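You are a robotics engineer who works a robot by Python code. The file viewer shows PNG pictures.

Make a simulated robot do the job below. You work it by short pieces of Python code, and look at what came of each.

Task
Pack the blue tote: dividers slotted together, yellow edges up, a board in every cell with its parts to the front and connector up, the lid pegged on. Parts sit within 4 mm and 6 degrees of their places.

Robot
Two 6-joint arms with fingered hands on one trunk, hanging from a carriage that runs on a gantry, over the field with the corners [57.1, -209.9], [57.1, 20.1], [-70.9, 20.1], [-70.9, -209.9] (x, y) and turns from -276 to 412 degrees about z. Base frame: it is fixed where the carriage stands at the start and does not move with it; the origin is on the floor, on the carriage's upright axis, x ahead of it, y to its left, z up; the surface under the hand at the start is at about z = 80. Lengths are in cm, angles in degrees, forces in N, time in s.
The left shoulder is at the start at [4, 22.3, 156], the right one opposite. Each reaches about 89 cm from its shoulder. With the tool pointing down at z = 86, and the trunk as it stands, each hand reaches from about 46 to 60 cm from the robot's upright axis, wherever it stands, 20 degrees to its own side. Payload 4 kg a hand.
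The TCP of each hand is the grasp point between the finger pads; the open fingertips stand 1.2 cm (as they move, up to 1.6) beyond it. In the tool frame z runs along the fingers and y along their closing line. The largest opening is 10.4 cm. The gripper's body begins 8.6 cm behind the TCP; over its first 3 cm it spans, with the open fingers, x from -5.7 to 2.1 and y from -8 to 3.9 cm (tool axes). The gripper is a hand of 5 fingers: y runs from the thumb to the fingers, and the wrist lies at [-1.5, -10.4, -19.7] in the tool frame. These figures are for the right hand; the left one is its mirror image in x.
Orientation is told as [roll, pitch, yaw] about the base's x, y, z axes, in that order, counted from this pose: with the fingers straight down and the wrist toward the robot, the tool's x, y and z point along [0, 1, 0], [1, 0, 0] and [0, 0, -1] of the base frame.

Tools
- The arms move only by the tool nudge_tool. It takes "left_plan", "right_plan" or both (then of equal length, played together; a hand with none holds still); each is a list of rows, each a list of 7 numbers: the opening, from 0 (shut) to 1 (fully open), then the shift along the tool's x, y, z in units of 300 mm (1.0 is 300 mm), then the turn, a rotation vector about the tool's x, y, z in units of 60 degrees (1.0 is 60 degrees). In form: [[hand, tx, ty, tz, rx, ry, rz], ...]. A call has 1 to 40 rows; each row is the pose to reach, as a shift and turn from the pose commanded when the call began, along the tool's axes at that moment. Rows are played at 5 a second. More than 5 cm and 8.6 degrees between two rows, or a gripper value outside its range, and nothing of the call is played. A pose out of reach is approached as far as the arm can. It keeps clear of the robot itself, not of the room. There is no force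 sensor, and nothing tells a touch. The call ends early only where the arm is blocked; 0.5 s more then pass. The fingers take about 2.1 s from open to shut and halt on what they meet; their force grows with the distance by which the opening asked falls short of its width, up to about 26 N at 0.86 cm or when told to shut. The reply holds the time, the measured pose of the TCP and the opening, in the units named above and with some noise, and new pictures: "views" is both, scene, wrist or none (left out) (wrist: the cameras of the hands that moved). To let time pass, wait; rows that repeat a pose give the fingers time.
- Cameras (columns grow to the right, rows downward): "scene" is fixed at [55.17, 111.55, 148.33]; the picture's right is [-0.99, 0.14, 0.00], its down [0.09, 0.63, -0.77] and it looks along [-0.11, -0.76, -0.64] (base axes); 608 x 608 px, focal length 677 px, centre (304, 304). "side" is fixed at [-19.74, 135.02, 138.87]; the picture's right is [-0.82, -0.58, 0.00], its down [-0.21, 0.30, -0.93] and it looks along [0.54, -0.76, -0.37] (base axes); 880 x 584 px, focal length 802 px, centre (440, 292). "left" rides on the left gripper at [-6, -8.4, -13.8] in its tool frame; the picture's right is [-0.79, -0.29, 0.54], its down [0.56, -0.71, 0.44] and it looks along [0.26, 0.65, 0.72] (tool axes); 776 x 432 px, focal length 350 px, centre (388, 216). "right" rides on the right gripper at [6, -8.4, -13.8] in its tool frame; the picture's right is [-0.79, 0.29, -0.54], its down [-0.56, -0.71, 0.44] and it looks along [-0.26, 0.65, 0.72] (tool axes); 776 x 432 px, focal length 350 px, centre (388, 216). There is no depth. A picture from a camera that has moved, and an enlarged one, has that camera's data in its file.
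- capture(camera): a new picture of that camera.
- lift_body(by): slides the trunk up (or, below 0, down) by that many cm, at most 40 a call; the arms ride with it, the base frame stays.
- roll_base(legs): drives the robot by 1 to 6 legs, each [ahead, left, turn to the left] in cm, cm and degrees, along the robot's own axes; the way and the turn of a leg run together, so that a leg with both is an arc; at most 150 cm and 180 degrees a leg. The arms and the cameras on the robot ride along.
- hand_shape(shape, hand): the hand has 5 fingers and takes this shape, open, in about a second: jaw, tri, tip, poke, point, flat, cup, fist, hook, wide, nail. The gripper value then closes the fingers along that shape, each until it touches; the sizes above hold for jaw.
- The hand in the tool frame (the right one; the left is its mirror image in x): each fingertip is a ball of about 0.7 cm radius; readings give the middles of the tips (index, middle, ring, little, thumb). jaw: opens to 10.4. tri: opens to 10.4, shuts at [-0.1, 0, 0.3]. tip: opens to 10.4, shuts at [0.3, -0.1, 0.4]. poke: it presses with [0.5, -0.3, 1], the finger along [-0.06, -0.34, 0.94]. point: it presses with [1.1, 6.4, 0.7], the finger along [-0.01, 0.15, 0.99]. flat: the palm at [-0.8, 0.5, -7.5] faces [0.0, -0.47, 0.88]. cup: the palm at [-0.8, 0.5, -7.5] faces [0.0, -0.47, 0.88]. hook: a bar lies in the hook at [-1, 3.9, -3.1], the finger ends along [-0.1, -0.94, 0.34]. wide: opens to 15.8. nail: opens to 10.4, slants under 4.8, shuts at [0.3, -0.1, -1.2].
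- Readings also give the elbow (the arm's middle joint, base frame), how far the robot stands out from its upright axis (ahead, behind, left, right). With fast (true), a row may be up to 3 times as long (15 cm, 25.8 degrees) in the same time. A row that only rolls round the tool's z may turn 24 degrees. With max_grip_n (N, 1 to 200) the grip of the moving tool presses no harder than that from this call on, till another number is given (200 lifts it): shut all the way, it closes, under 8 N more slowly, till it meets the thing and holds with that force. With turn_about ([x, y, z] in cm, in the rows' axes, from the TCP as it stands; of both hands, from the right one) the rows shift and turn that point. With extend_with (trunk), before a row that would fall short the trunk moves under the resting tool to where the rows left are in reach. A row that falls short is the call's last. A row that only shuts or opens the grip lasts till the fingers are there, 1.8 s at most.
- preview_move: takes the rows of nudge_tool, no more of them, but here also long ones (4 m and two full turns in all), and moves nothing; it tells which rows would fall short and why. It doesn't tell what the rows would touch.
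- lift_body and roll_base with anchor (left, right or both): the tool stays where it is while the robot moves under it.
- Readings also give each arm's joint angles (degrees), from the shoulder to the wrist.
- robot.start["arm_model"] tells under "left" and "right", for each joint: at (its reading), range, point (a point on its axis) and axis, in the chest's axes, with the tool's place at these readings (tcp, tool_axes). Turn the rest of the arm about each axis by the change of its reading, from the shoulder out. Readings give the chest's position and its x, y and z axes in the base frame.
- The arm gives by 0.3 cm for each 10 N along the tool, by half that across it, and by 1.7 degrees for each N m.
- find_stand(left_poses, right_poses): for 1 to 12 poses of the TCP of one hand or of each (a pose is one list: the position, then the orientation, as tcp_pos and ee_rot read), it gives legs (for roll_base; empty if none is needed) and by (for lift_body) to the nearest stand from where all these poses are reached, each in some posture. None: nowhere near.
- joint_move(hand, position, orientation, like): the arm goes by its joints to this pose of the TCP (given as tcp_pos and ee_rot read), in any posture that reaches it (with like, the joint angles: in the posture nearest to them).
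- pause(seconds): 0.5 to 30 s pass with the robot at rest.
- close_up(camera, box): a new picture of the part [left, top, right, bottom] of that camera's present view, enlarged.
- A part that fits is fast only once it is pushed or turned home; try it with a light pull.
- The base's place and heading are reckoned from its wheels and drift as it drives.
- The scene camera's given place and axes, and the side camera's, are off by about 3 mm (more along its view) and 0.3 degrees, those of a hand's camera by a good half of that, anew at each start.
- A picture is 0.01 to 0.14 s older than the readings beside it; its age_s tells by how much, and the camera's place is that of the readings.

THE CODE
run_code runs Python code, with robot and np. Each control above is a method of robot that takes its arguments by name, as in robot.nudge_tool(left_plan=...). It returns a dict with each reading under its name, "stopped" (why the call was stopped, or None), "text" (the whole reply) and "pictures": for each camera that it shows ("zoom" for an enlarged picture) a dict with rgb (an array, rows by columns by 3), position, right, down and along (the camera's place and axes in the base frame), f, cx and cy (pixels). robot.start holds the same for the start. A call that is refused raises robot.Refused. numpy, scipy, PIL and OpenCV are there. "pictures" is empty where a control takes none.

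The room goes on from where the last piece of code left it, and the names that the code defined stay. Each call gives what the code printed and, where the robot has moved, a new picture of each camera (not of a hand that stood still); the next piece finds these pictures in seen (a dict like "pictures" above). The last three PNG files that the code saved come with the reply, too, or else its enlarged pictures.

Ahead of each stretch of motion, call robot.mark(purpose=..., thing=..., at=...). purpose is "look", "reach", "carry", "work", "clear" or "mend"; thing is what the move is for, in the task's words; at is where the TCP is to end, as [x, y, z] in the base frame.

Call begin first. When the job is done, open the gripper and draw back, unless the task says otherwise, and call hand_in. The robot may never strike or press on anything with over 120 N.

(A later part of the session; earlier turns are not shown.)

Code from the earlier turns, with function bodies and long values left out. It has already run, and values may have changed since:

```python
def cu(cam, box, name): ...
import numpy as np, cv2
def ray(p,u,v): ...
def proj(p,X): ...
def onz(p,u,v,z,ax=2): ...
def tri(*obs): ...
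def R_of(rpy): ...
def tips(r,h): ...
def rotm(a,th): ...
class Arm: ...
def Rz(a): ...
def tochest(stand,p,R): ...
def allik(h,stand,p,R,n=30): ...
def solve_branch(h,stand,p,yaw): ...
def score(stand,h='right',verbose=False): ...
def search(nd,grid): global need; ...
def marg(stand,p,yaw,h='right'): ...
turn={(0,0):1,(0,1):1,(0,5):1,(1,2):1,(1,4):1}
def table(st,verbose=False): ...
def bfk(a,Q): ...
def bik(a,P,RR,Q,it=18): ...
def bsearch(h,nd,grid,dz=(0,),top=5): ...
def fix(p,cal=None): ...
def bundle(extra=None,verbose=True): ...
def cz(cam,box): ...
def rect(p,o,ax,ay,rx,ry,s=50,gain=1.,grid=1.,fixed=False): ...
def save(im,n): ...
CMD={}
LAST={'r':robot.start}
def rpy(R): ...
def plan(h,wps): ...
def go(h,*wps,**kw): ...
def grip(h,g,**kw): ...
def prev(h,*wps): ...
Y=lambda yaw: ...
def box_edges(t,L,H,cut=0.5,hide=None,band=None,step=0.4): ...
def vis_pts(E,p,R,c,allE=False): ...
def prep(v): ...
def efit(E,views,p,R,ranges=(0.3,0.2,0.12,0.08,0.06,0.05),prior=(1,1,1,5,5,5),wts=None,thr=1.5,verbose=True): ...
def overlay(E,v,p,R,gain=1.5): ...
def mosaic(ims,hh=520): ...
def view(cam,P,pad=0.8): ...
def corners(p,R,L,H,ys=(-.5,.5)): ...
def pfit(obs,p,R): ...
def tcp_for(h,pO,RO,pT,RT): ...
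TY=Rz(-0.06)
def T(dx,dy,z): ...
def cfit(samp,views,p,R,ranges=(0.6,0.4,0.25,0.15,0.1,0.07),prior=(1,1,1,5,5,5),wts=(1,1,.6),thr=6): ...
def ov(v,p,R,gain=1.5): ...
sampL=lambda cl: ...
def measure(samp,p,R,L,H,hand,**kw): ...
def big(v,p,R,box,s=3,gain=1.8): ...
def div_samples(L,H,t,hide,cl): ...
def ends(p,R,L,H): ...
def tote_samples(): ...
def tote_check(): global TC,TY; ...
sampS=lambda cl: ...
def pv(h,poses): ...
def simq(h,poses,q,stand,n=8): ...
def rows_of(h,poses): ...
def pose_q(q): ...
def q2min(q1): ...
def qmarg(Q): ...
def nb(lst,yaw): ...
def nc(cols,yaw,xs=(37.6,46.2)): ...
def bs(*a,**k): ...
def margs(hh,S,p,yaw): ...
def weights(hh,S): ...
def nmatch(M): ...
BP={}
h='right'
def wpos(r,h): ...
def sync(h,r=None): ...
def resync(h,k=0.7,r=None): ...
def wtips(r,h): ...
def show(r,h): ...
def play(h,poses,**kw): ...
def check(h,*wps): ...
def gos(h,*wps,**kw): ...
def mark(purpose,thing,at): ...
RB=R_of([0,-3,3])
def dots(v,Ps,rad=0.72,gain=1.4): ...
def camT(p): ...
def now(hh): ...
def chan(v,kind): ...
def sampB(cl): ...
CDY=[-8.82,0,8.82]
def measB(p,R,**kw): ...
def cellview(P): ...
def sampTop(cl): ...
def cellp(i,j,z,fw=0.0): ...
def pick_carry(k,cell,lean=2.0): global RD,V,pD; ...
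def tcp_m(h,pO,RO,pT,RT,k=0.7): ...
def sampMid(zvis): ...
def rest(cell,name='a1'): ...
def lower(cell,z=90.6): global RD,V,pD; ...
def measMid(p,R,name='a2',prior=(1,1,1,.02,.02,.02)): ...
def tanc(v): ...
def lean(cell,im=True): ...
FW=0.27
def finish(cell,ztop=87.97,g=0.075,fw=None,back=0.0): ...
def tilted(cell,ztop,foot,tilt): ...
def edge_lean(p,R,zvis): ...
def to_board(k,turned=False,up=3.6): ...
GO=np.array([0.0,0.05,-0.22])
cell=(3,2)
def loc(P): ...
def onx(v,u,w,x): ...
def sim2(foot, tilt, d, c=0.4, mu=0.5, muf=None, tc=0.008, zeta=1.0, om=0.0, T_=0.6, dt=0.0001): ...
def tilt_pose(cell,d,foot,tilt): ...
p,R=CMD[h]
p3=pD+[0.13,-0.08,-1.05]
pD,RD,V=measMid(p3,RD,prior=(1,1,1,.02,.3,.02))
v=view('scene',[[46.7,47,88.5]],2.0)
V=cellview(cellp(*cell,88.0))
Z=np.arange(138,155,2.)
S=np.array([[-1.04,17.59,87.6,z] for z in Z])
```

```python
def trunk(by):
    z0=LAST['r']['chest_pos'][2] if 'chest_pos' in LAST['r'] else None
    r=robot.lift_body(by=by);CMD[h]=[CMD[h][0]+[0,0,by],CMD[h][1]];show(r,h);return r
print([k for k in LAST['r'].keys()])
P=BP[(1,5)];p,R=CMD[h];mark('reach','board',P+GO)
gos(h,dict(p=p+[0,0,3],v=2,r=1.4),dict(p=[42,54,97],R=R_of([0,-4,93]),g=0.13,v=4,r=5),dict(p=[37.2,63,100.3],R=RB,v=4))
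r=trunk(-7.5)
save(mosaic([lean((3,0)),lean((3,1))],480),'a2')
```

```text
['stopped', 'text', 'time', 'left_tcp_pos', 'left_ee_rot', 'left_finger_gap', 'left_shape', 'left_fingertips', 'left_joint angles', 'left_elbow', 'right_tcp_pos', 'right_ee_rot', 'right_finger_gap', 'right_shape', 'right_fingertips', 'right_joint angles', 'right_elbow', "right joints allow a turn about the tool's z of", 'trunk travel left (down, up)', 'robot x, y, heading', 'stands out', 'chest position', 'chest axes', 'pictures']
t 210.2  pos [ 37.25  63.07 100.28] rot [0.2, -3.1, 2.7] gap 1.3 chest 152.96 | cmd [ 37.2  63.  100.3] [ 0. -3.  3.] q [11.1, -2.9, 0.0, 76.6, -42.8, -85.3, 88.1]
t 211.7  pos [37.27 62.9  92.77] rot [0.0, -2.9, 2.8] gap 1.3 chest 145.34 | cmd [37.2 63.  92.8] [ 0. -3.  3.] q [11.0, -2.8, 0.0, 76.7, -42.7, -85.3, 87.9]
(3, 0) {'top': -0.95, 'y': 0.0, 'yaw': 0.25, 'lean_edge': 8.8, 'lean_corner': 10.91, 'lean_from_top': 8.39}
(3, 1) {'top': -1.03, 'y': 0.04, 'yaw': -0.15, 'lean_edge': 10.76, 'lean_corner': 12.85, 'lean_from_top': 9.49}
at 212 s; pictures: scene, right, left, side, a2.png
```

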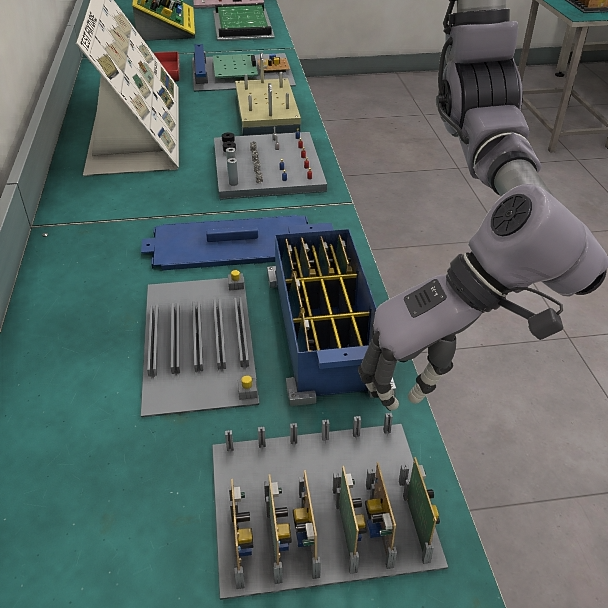

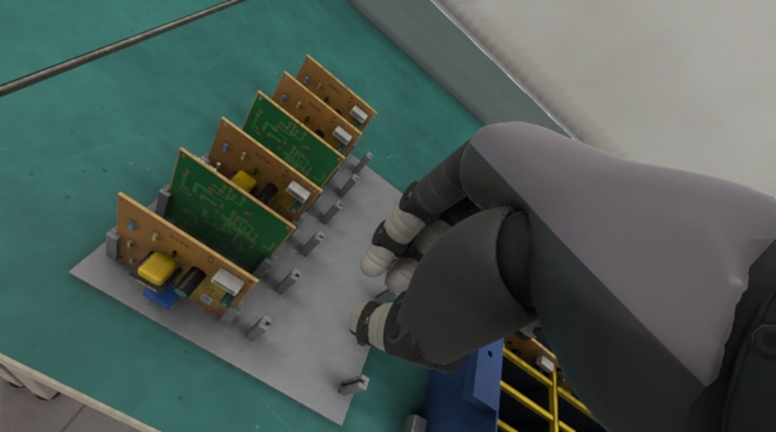

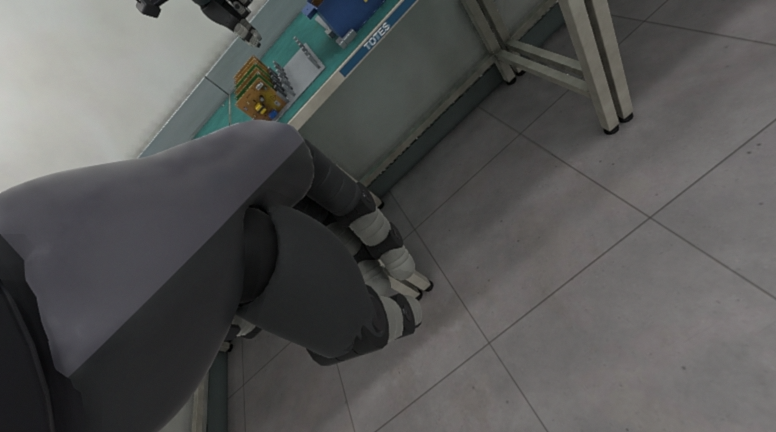

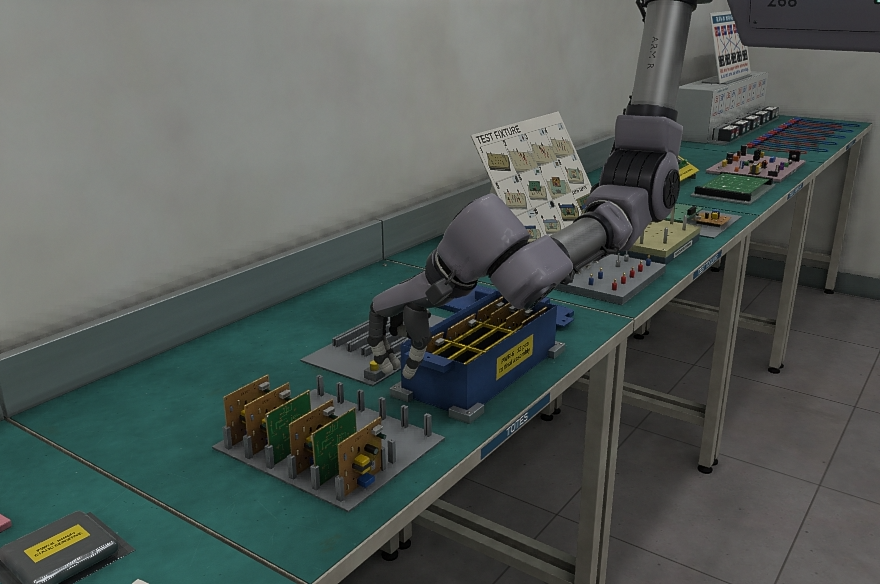

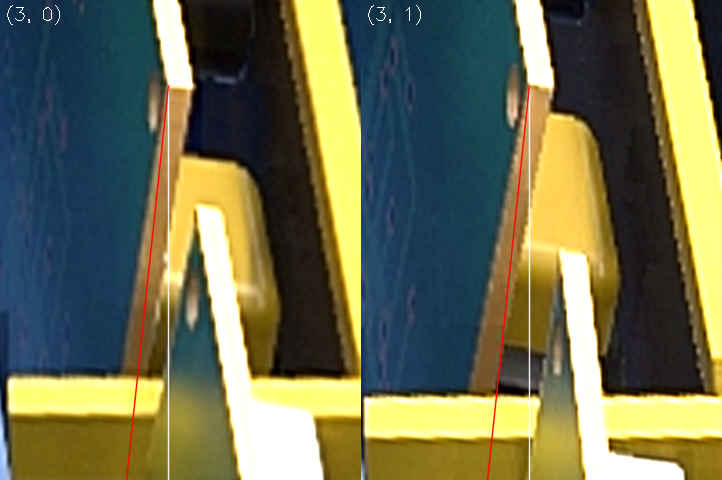

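```python
def look_rack(k):
    print(wtips(LAST['r'],h)[[0,1,4]],BP[k])
    V=[view(c,[BP[k]],4.5) for c in('scene','side')]
    save(mosaic([dots(v,[BP[k]]) for v in V],584),'a1')
k=(1,5);P=BP[k]
gos(h,dict(p=P+GO+[0,0,3.8],R=RB,g=0.13,v=3.5,r=1.2),dict(p=P+GO+[0,0,1.7],v=1.5))
look_rack(k)
```

```text
t 213.4  pos [36.64 71.73 89.7 ] rot [0.0, -2.9, 2.8] gap 1.3 chest 145.34 | cmd [36.56 71.75 89.64] [-0. -3.  3.] q [28.8, -2.9, 0.0, 44.3, -44.2, -75.3, 98.7]
[[37.96 72.51 89.37]
 [38.09 70.83 89.41]
 [35.12 71.73 89.34]] [36.56 71.7  88.16]
at 213 s; pictures: scene, right, side, a1.png
```

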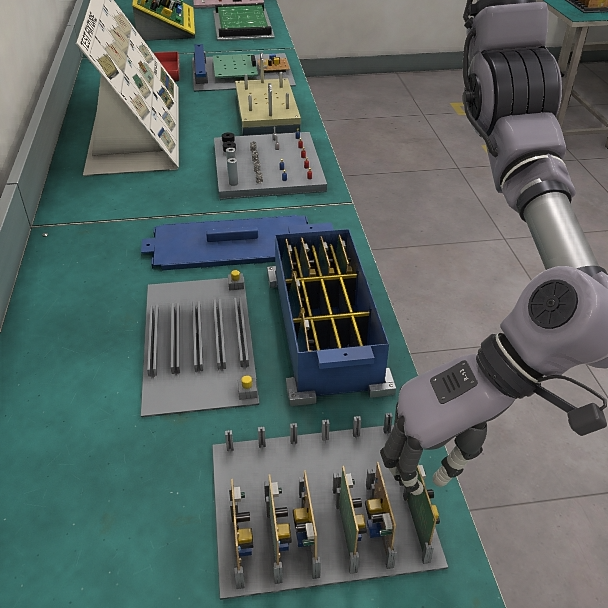

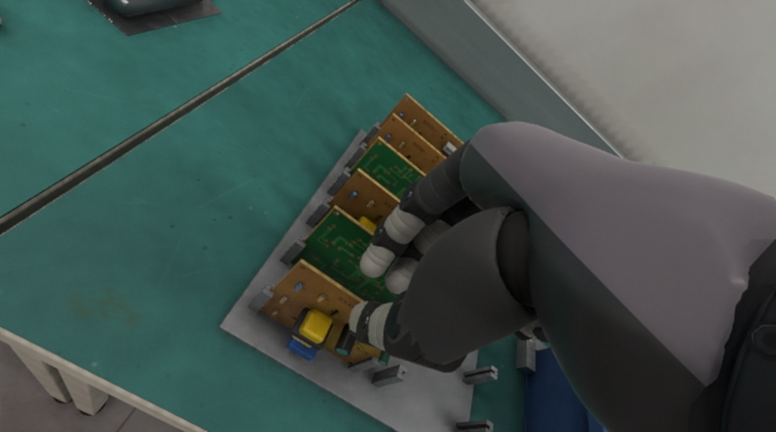

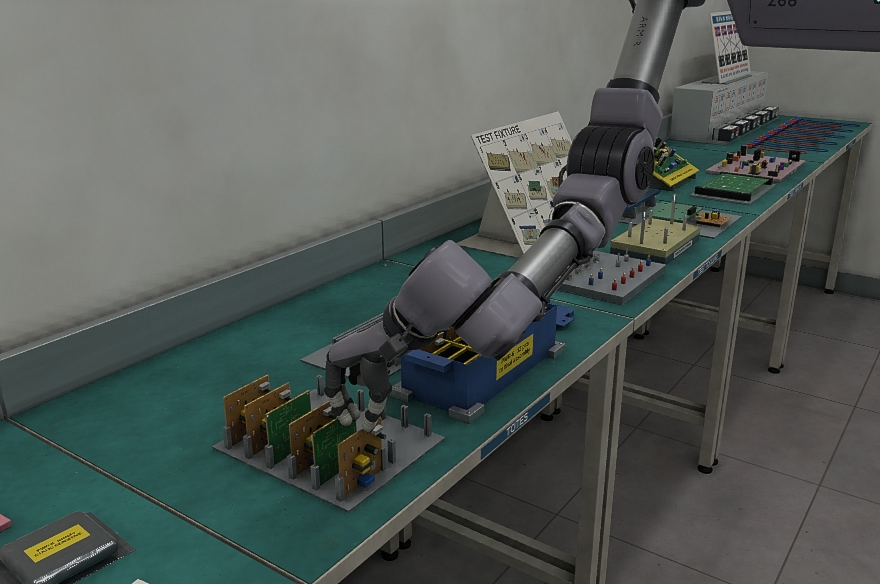

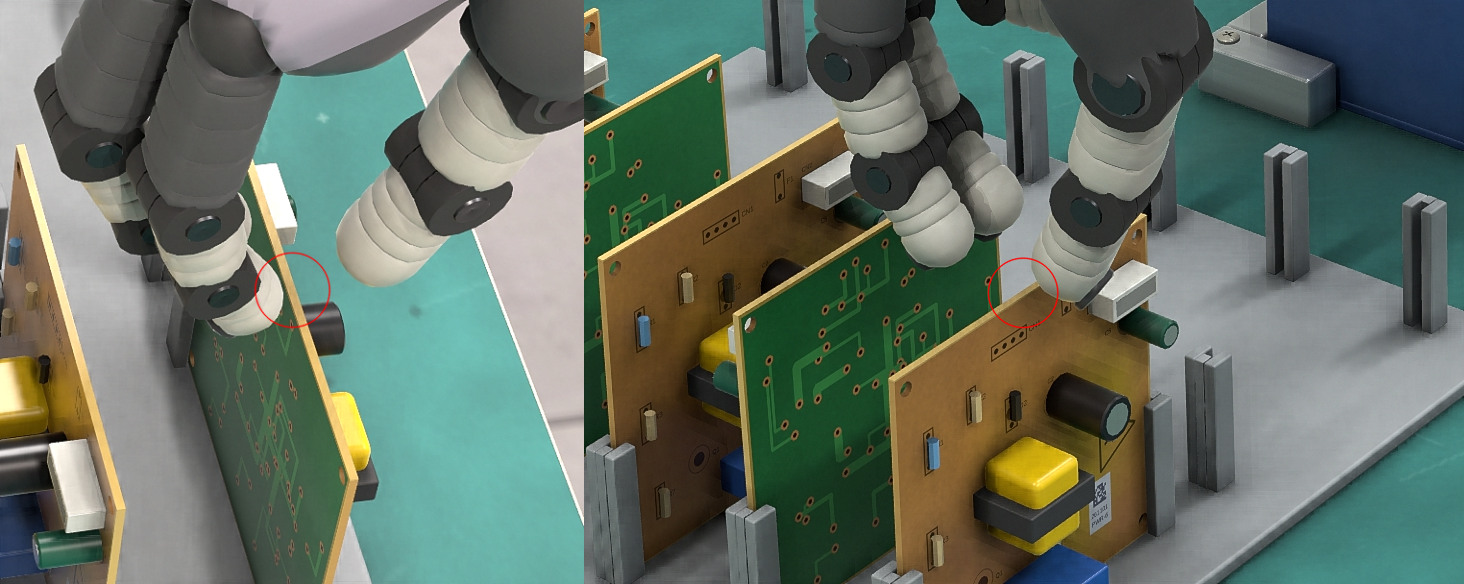

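```python
cell=(0,1)
pick_carry(k,cell,lean=2.0)
```

```text
t 215.0  pos [36.43 71.69 87.9 ] rot [0.0, -2.9, 2.8] gap 1.3 chest 145.34 | cmd [36.56 71.75 87.94] [ 0. -3.  3.] q [30.1, -2.9, 0.0, 38.7, -45.0, -72.2, 101.9]
t 216.1  pos [36.43 71.68 87.85] rot [0.0, -2.9, 2.8] gap 0.03 chest 145.34 | cmd [36.56 71.75 87.94] [ 0. -3.  3.] q [30.1, -2.9, 0.0, 38.6, -45.0, -72.1, 102.0]
t 219.7  pos [37.42 36.55 96.49] rot [-0.2, -5.0, 3.2] gap 0.03 chest 145.34 | cmd [37.52 36.74 96.43] [-0.1 -5.   2.9] q [-33.8, -3.7, 0.0, 122.0, -45.0, -83.6, 85.5]
fit [37.52 36.73 96.81] rpy [ 0.21 -0.3  -2.45] [(139, 0.015), (107, 0.017)]
bottom ends [37.39 32.86 89.11] [37.73 40.65 89.14]
target [37.58 36.72 96.7 ]
at 220 s; pictures: scene, right, side, a1.png
```

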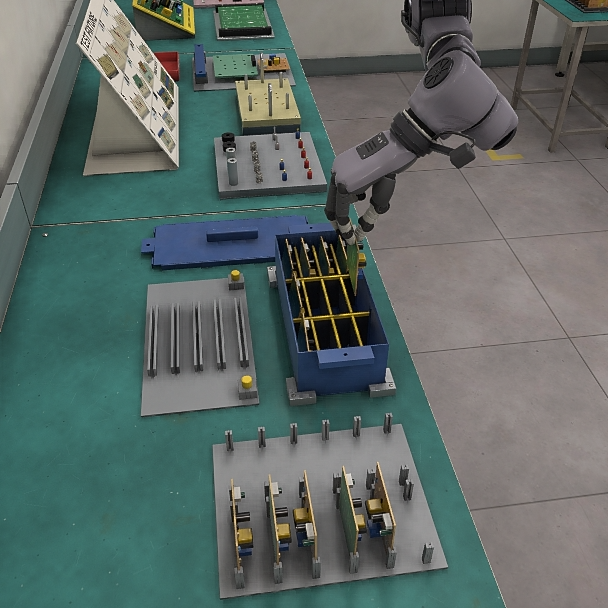

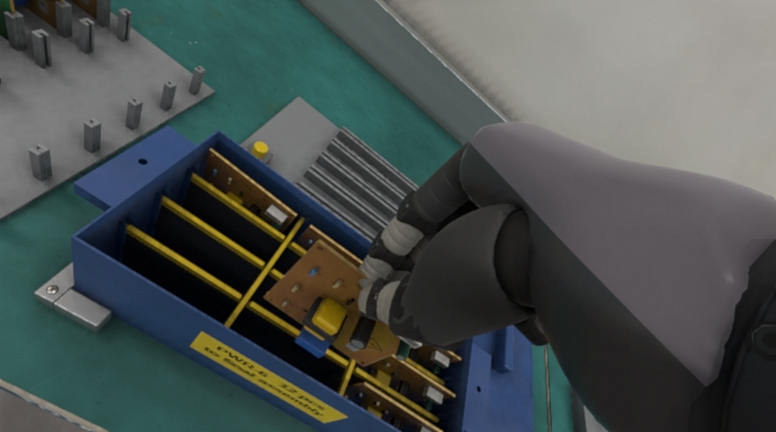

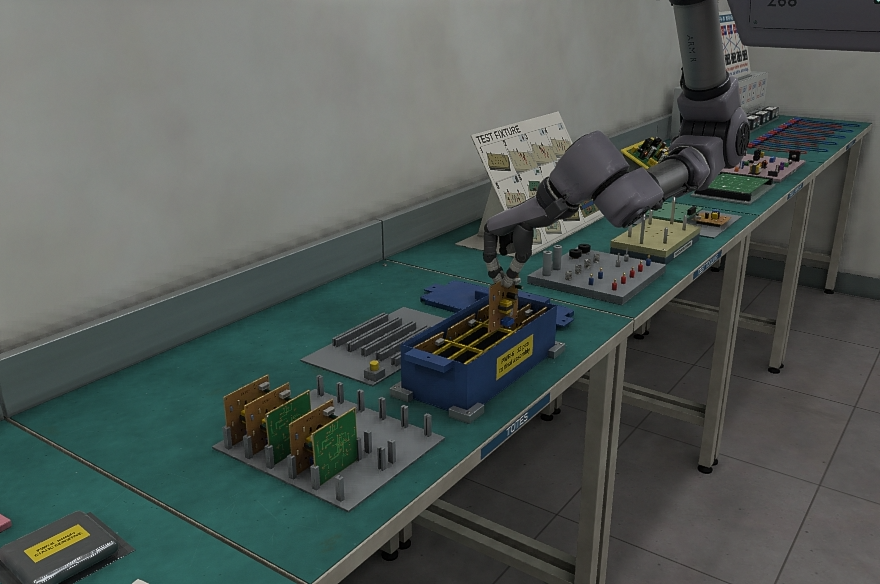

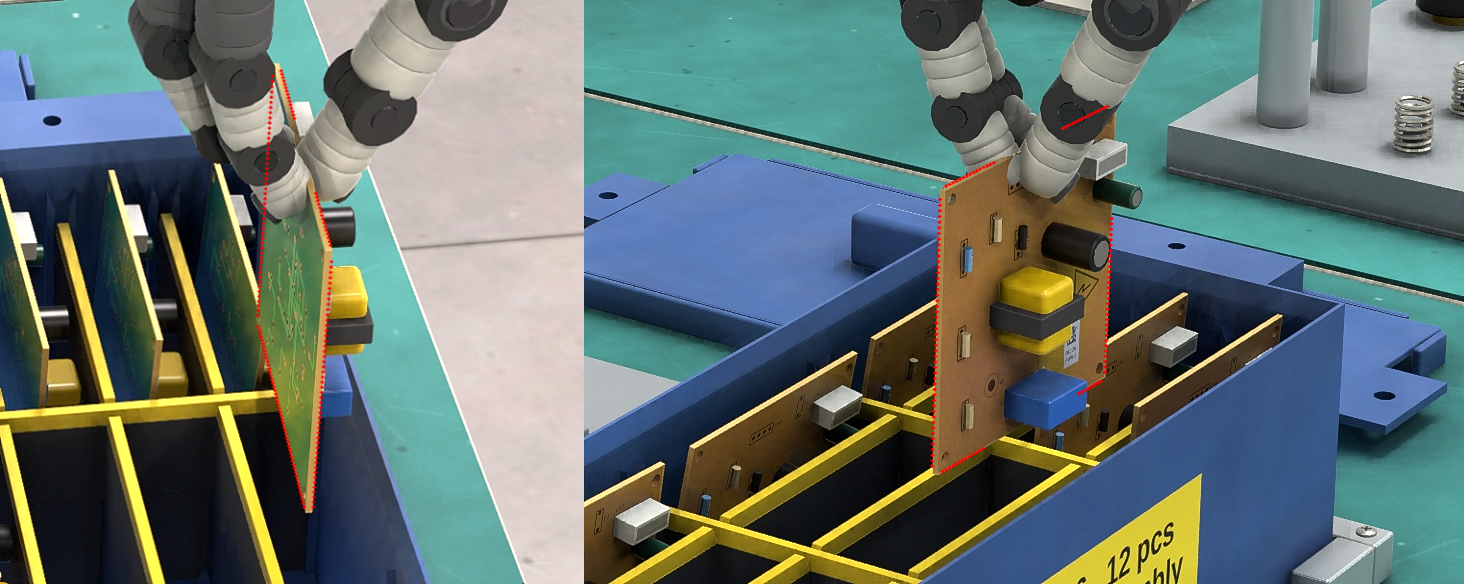

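```python
lower(cell)
```

```text
t 221.5  pos [37.55 36.51 90.28] rot [-0.7, -5.0, 5.3] gap 0.03 chest 145.34 | cmd [37.45 36.6  90.27] [-0.3 -4.7  5.3] q [-33.6, -2.4, 0.0, 110.3, -45.3, -75.0, 92.3]
fit [37.55 36.63 90.65] rpy [-0.   -0.   -0.99] [(63, 0.016), (44, 0.014)]
bottom ends [37.49 32.73 82.97] [37.62 40.53 82.97]
target [37.51 36.72 90.6 ]
at 222 s; pictures: scene, right, side, a2.png
```

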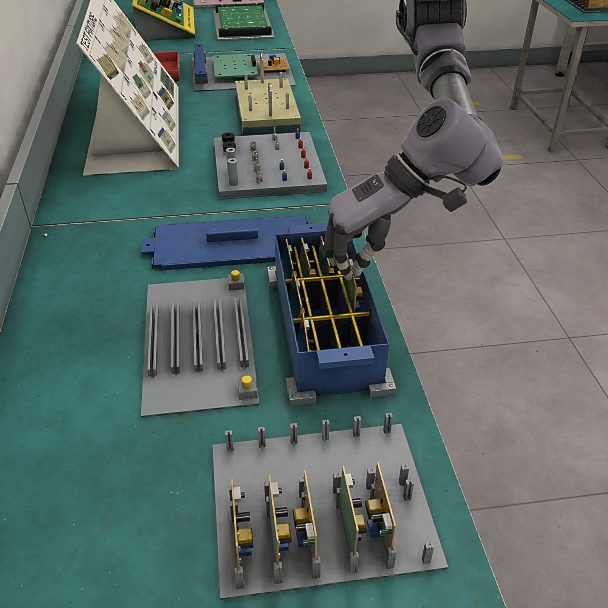

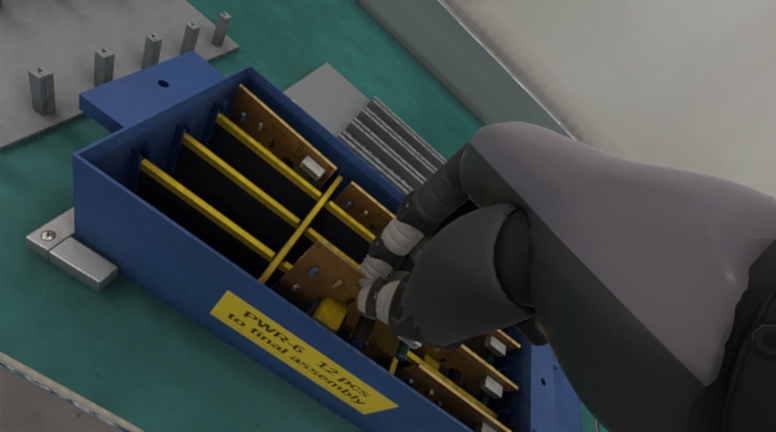

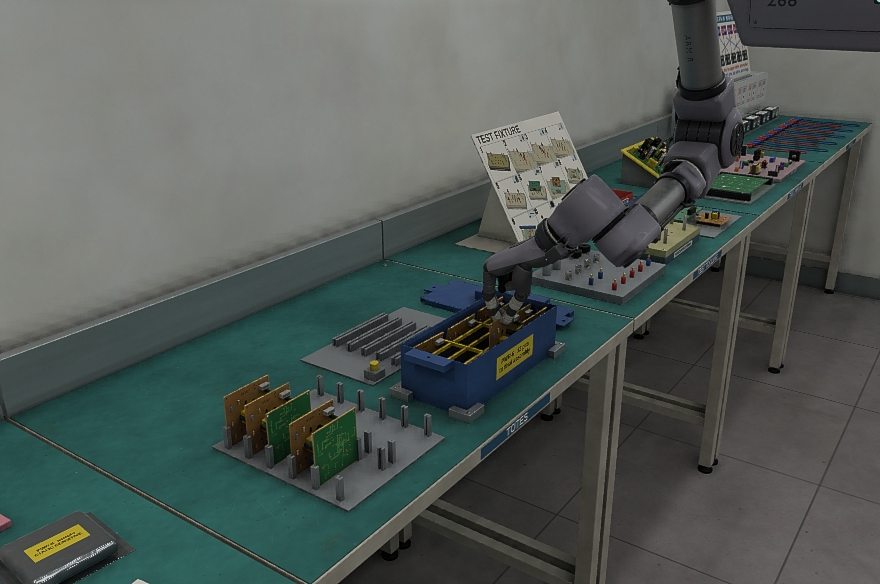

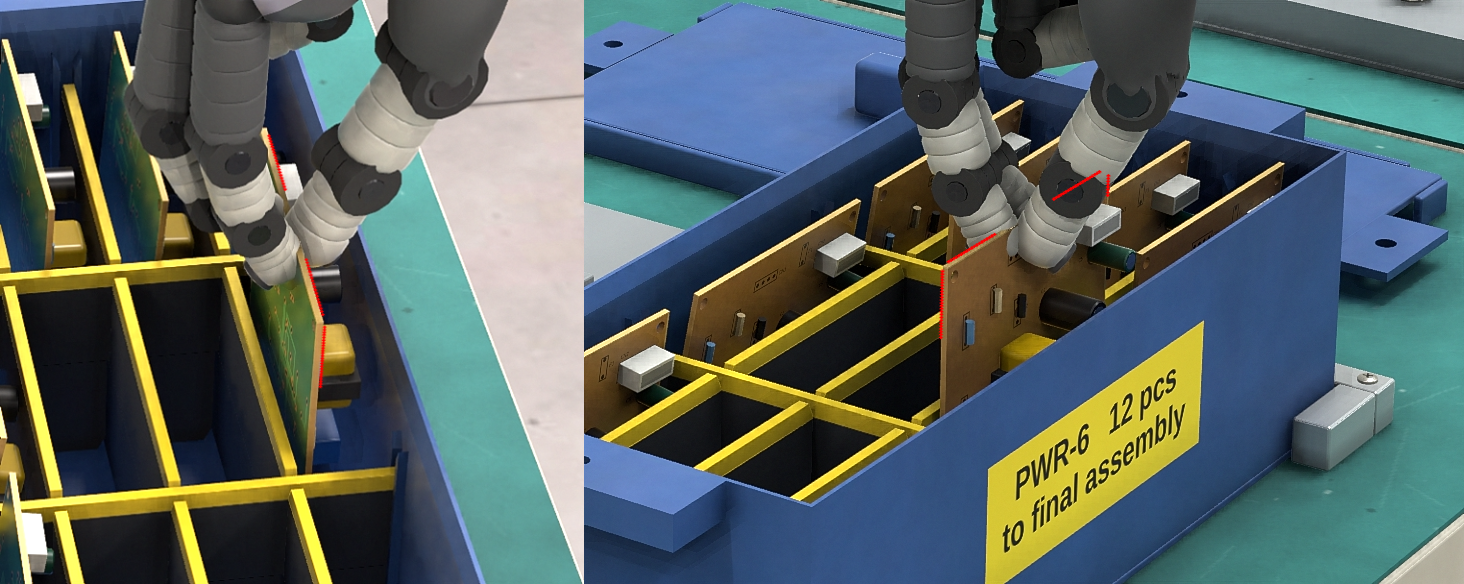

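```python
def finish(cell,ztop=87.97,g=0.075,fw=None,back=0.0):
    fw=FW if fw is None else fw
    r=gos(h,dict(tcp_for(h,pD,RD,cellp(*cell,ztop,fw),TY),v=0.7))
    V=cellview(cellp(*cell,88.0))
    p,R=cfit(sampMid(1.5),V,cellp(*cell,88.01,fw),TY,wts=(1,1),ranges=(.25,.15,.1,.07),prior=(1,1,1,.02,.02,.02));print('wanted',cellp(*cell,88.01,fw))
    save(mosaic([ov(v,p,R) for v in V],584),'a3')
    if abs(wpos(r,h)[2]-CMD[h][0][2])>0.4 or p[2]>88.2: raise RuntimeError('held up')
    mark('clear','board',CMD[h][0]+[0,0,3.6])
    if back: play(h,[(CMD[h][0]+[back*0.5,0,0],CMD[h][1],g),(CMD[h][0]+[back,0,0.05],CMD[h][1],g),(CMD[h][0]+[back,0,0.1],CMD[h][1],g)])
    else: grip(h,g)
finish(cell,g=0.06,back=0.15)
_=tote_check()
k=(1,3);r=to_board(k)
save(lean(cell),'a2');look_rack(k)
```

```text
t 223.0  pos [37.43 36.48 87.85] rot [-0.2, -5.0, 6.3] gap 0.03 chest 145.35 | cmd [37.26 36.69 87.59] [-0.3 -4.7  6.2] q [-33.0, -2.3, 0.0, 104.8, -46.5, -70.6, 95.8]
fit [37.4  36.71 88.08] rpy [ 0.   -0.   -0.07] [(49, 0.021), (32, 0.011)]
wanted [37.36 36.72 88.01]
t 224.9  pos [37.44 36.65 87.73] rot [-0.3, -5.0, 6.3] gap 0.63 chest 145.34 | cmd [37.41 36.69 87.69] [-0.3 -4.7  6.2] q [-32.9, -2.1, 0.0, 104.7, -46.2, -70.7, 95.7]
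tote shift [-0.    0.   -0.01] n 11 rms px 0.05
t 228.2  pos [44.55 71.62 89.62] rot [-0.2, -3.1, 3.2] gap 1.13 chest 145.34 | cmd [44.61 71.72 89.64] [ 0. -3.  3.] q [31.2, 4.7, 0.0, 40.0, -38.4, -70.1, 95.3]
(0, 1) {'top': -0.68, 'y': 0.04, 'yaw': -4.83, 'lean_edge': 5.47, 'lean_corner': 6.59, 'lean_from_top': 4.42}
[[45.94 72.39 89.33]
 [46.07 70.64 89.36]
 [43.16 71.5  89.26]] [44.61 71.67 88.16]
at 228 s; pictures: scene, right, side, a3.png, a2.png, a1.png
```

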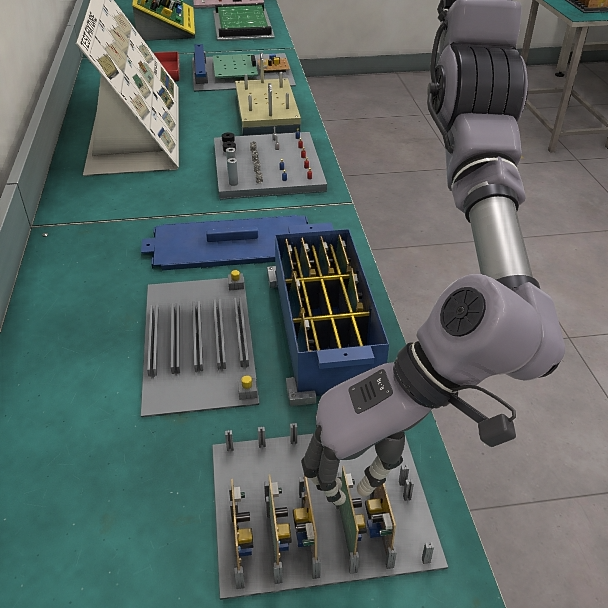

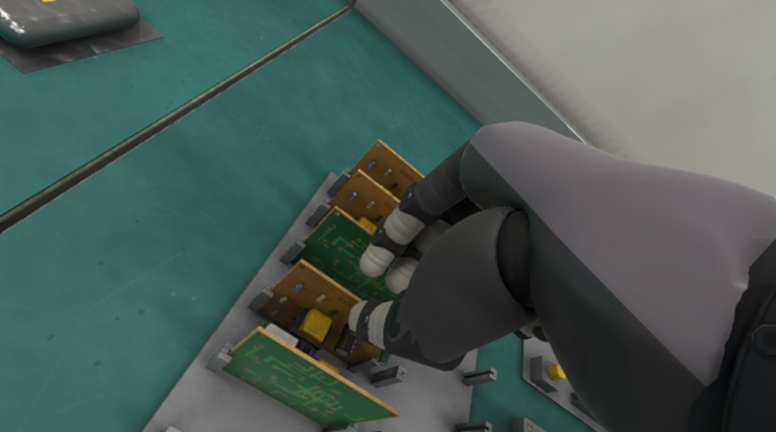

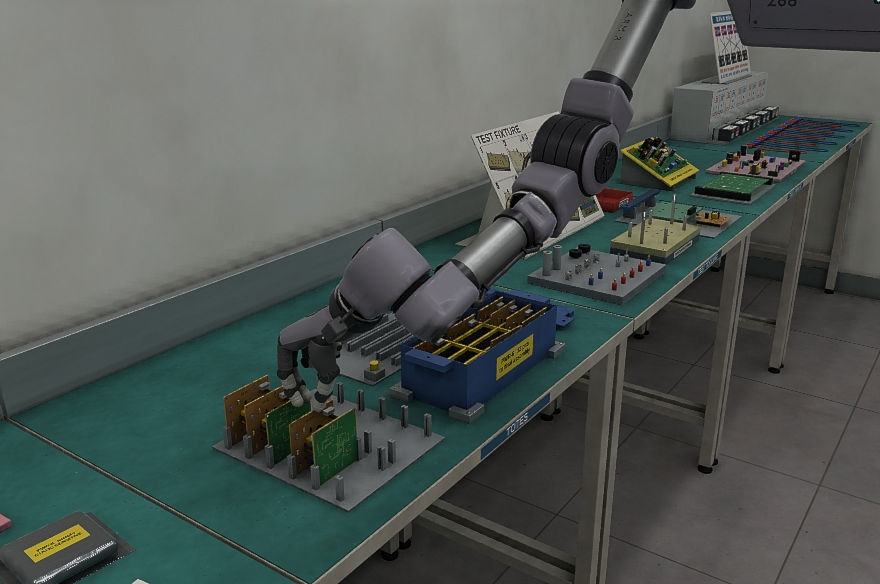

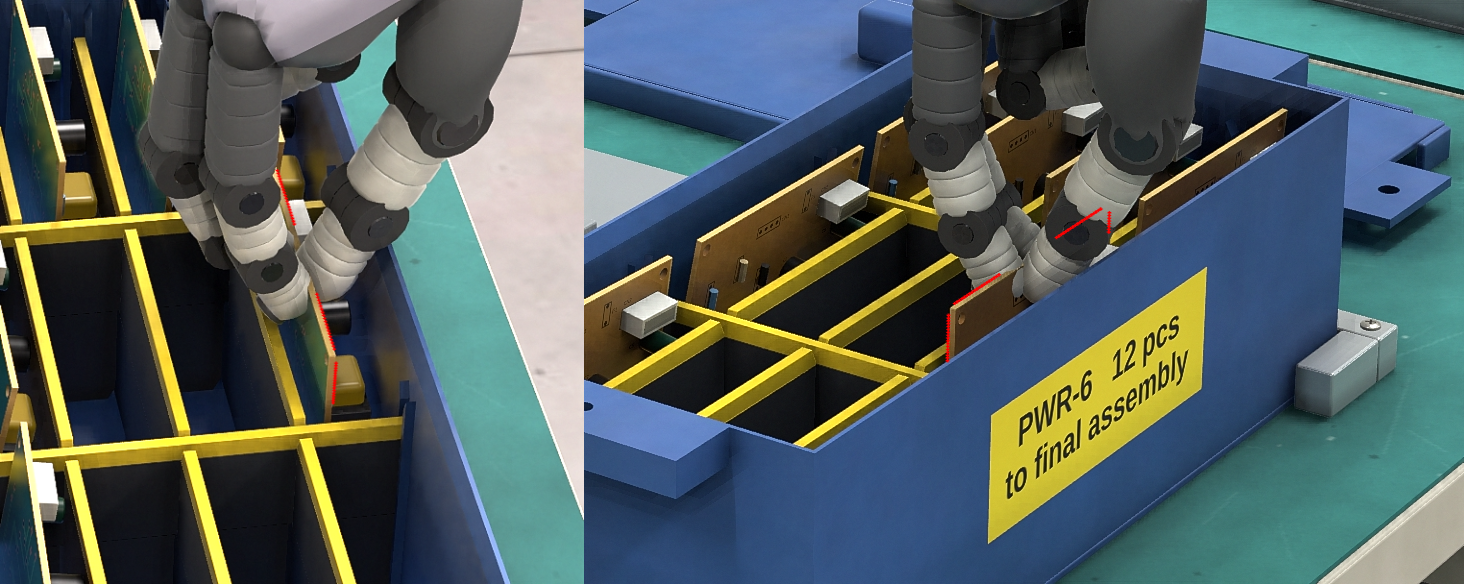

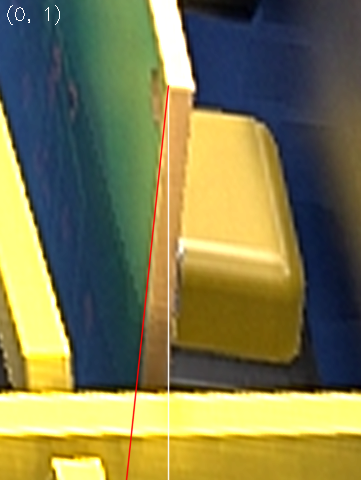

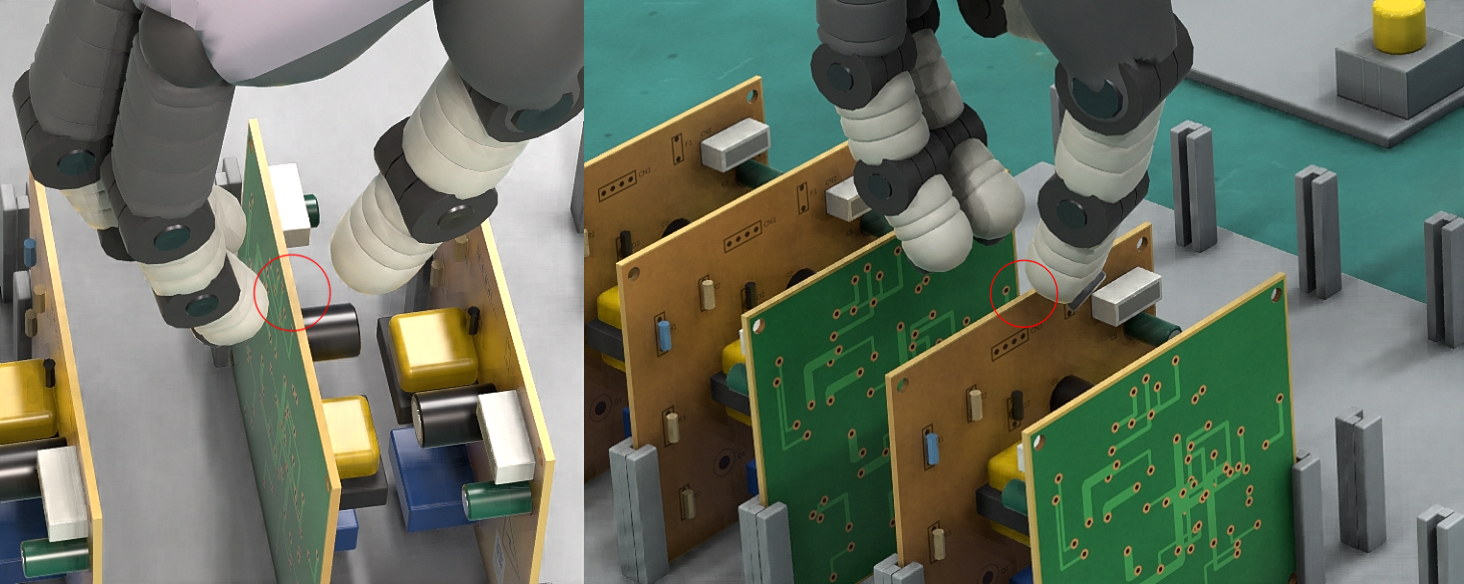

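```python
def topview(js=(0,1,2),s=60,gain=1.3,name='a1'):
    ims=[]
    for j in js:
        v=view('scene',[T(-5.9,CDY[j]-4.5,88),T(5.9,CDY[j]+4.5,88),T(5.9,CDY[j]-4.5,88),T(-5.9,CDY[j]+4.5,88)],0.3)
        I=rect(v,[0,0,88.02],[1,0,0],[0,1,0],(47.5,34.8),(36.72+CDY[j]-4.41,36.72+CDY[j]+4.41),s=s,gain=gain);ims.append(I)
    I=np.vstack(ims);save(I,name);return I
_=topview((0,1))
```

```text
at 228 s; pictures: a1.png
```

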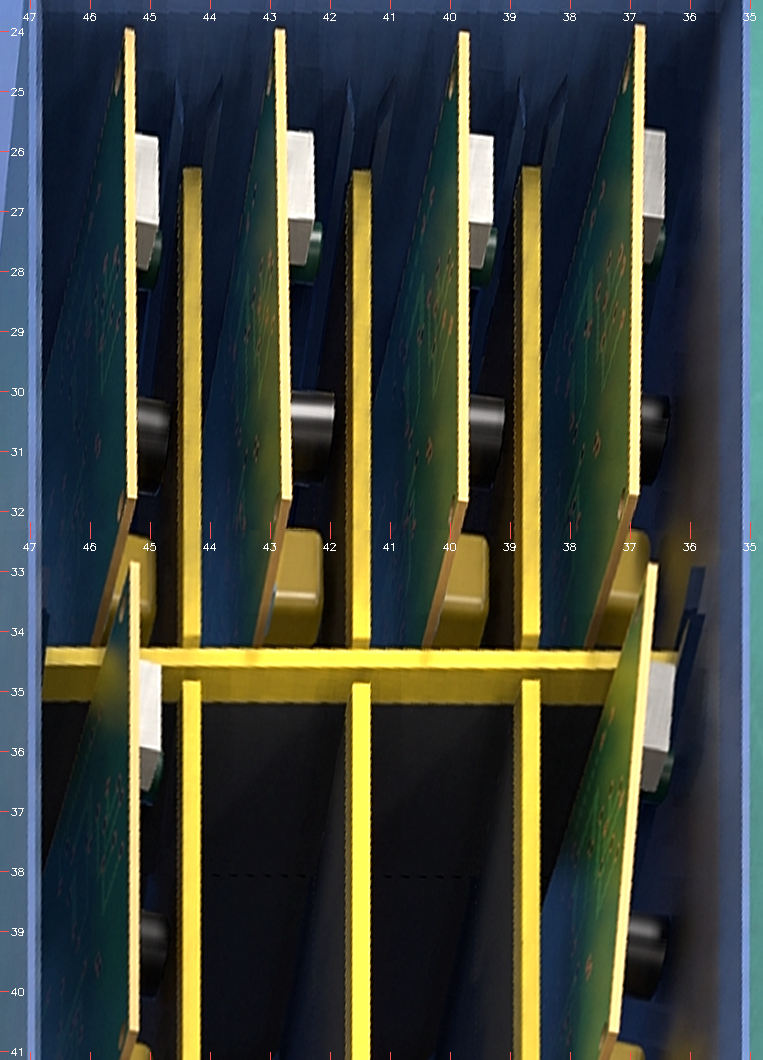

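```python
cell=(0,2)
pick_carry(k,cell,lean=2.0)
print(wtips(LAST['r'],h)[[0,1,4]])
```

```text
t 229.3  pos [44.72 71.69 88.  ] rot [-0.2, -3.2, 3.2] gap 1.13 chest 145.34 | cmd [44.61 71.72 87.94] [ 0. -3.  3.] q [32.9, 4.6, 0.0, 33.6, -39.8, -66.3, 98.5]
t 230.3  pos [44.7  71.71 87.96] rot [-0.3, -3.3, 3.2] gap 0.0 chest 145.34 | cmd [44.61 71.72 87.94] [ 0. -3.  3.] q [33.0, 4.5, 0.0, 33.3, -39.9, -66.3, 98.7]
t 233.6  pos [37.66 45.67 96.67] rot [-0.2, -4.8, 2.8] gap 0.0 chest 145.34 | cmd [37.64 45.59 96.49] [-0.2 -5.1  3. ] q [-17.5, -3.5, 0.0, 112.5, -44.8, -89.5, 81.6]
fit [37.64 45.47 96.86] rpy [ 2.28  0.1  -2.1 ] [(125, 0.018), (112, 0.015)]
bottom ends [37.49 41.88 89.04] [37.78 49.67 89.35]
target [37.59 45.54 96.7 ]
[[38.23 46.31 96.26]
 [38.18 44.68 96.35]
 [37.17 45.61 96.31]]
at 234 s; pictures: scene, right, side, a1.png
```

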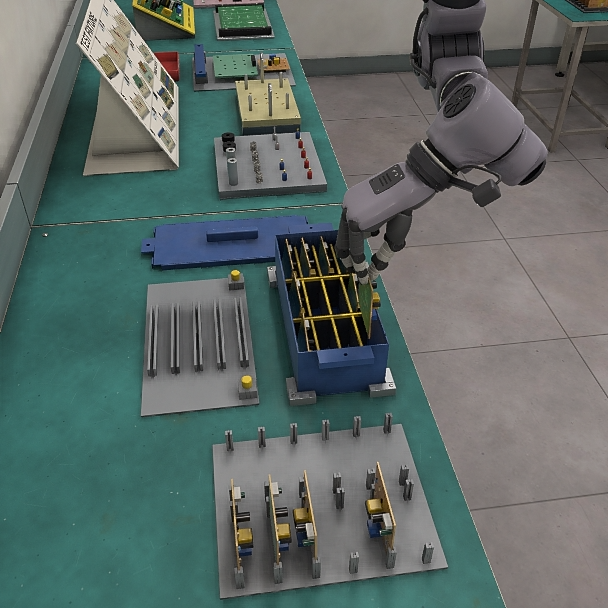

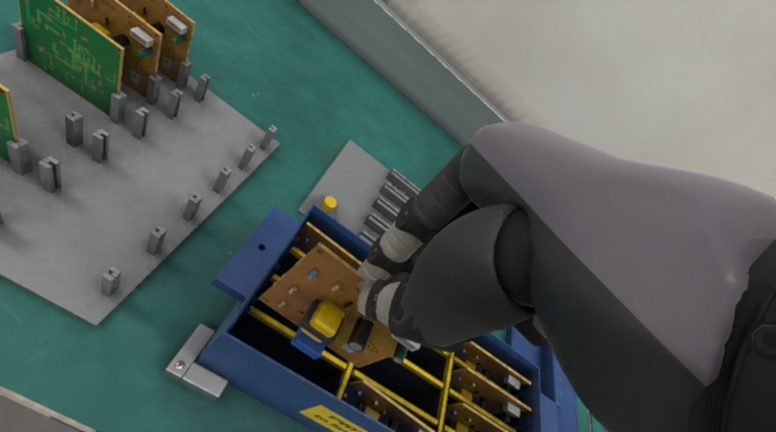

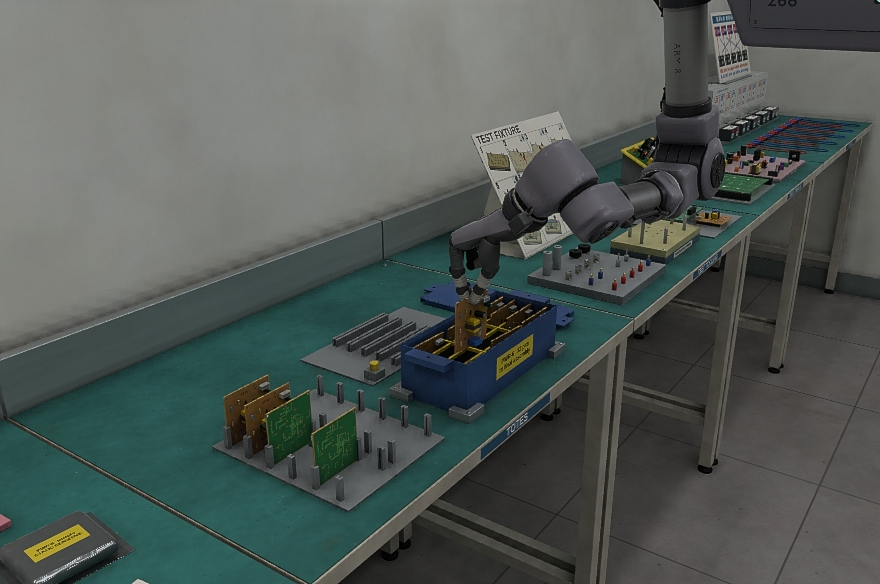

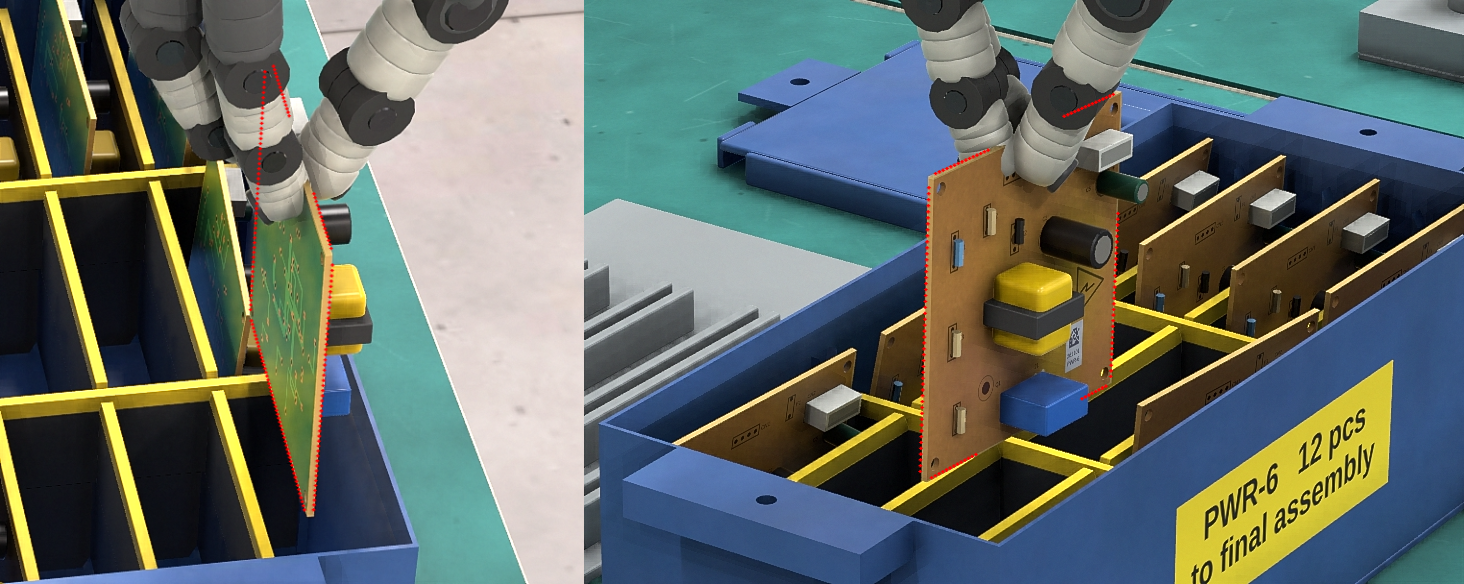

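```python
def lower(cell,z=90.6):
    global pD,RD,V
    pT=cellp(*cell,z,0.12)+[0,0.06*(1-cell[1]),0]
    gos(h,dict(tcp_m(h,pD,RD,cellp(*cell,96.4,0.08)+[0,0.06*(1-cell[1]),0],TY),v=0.45,r=0.15),dict(tcp_m(h,pD,RD,pT,TY),v=1.3))
    pD,RD,V=measMid(pT,TY,prior=(1,1,1,.15,.15,.15));print('target',pT)
lower(cell)
```

```text
t 235.3  pos [37.49 45.78 90.37] rot [-2.4, -4.9, 5.3] gap 0.0 chest 145.34 | cmd [37.53 45.65 90.35] [-2.5 -5.   5.2] q [-17.1, -3.1, 0.0, 100.2, -45.3, -81.3, 87.0]
fit [37.38 45.74 90.46] rpy [-0.05  0.08 -1.67] [(35, 0.008), (50, 0.014)]
bottom ends [37.25 41.84 82.78] [37.48 49.63 82.77]
target [37.52 45.48 90.6 ]
at 235 s; pictures: scene, right, side, a2.png
```

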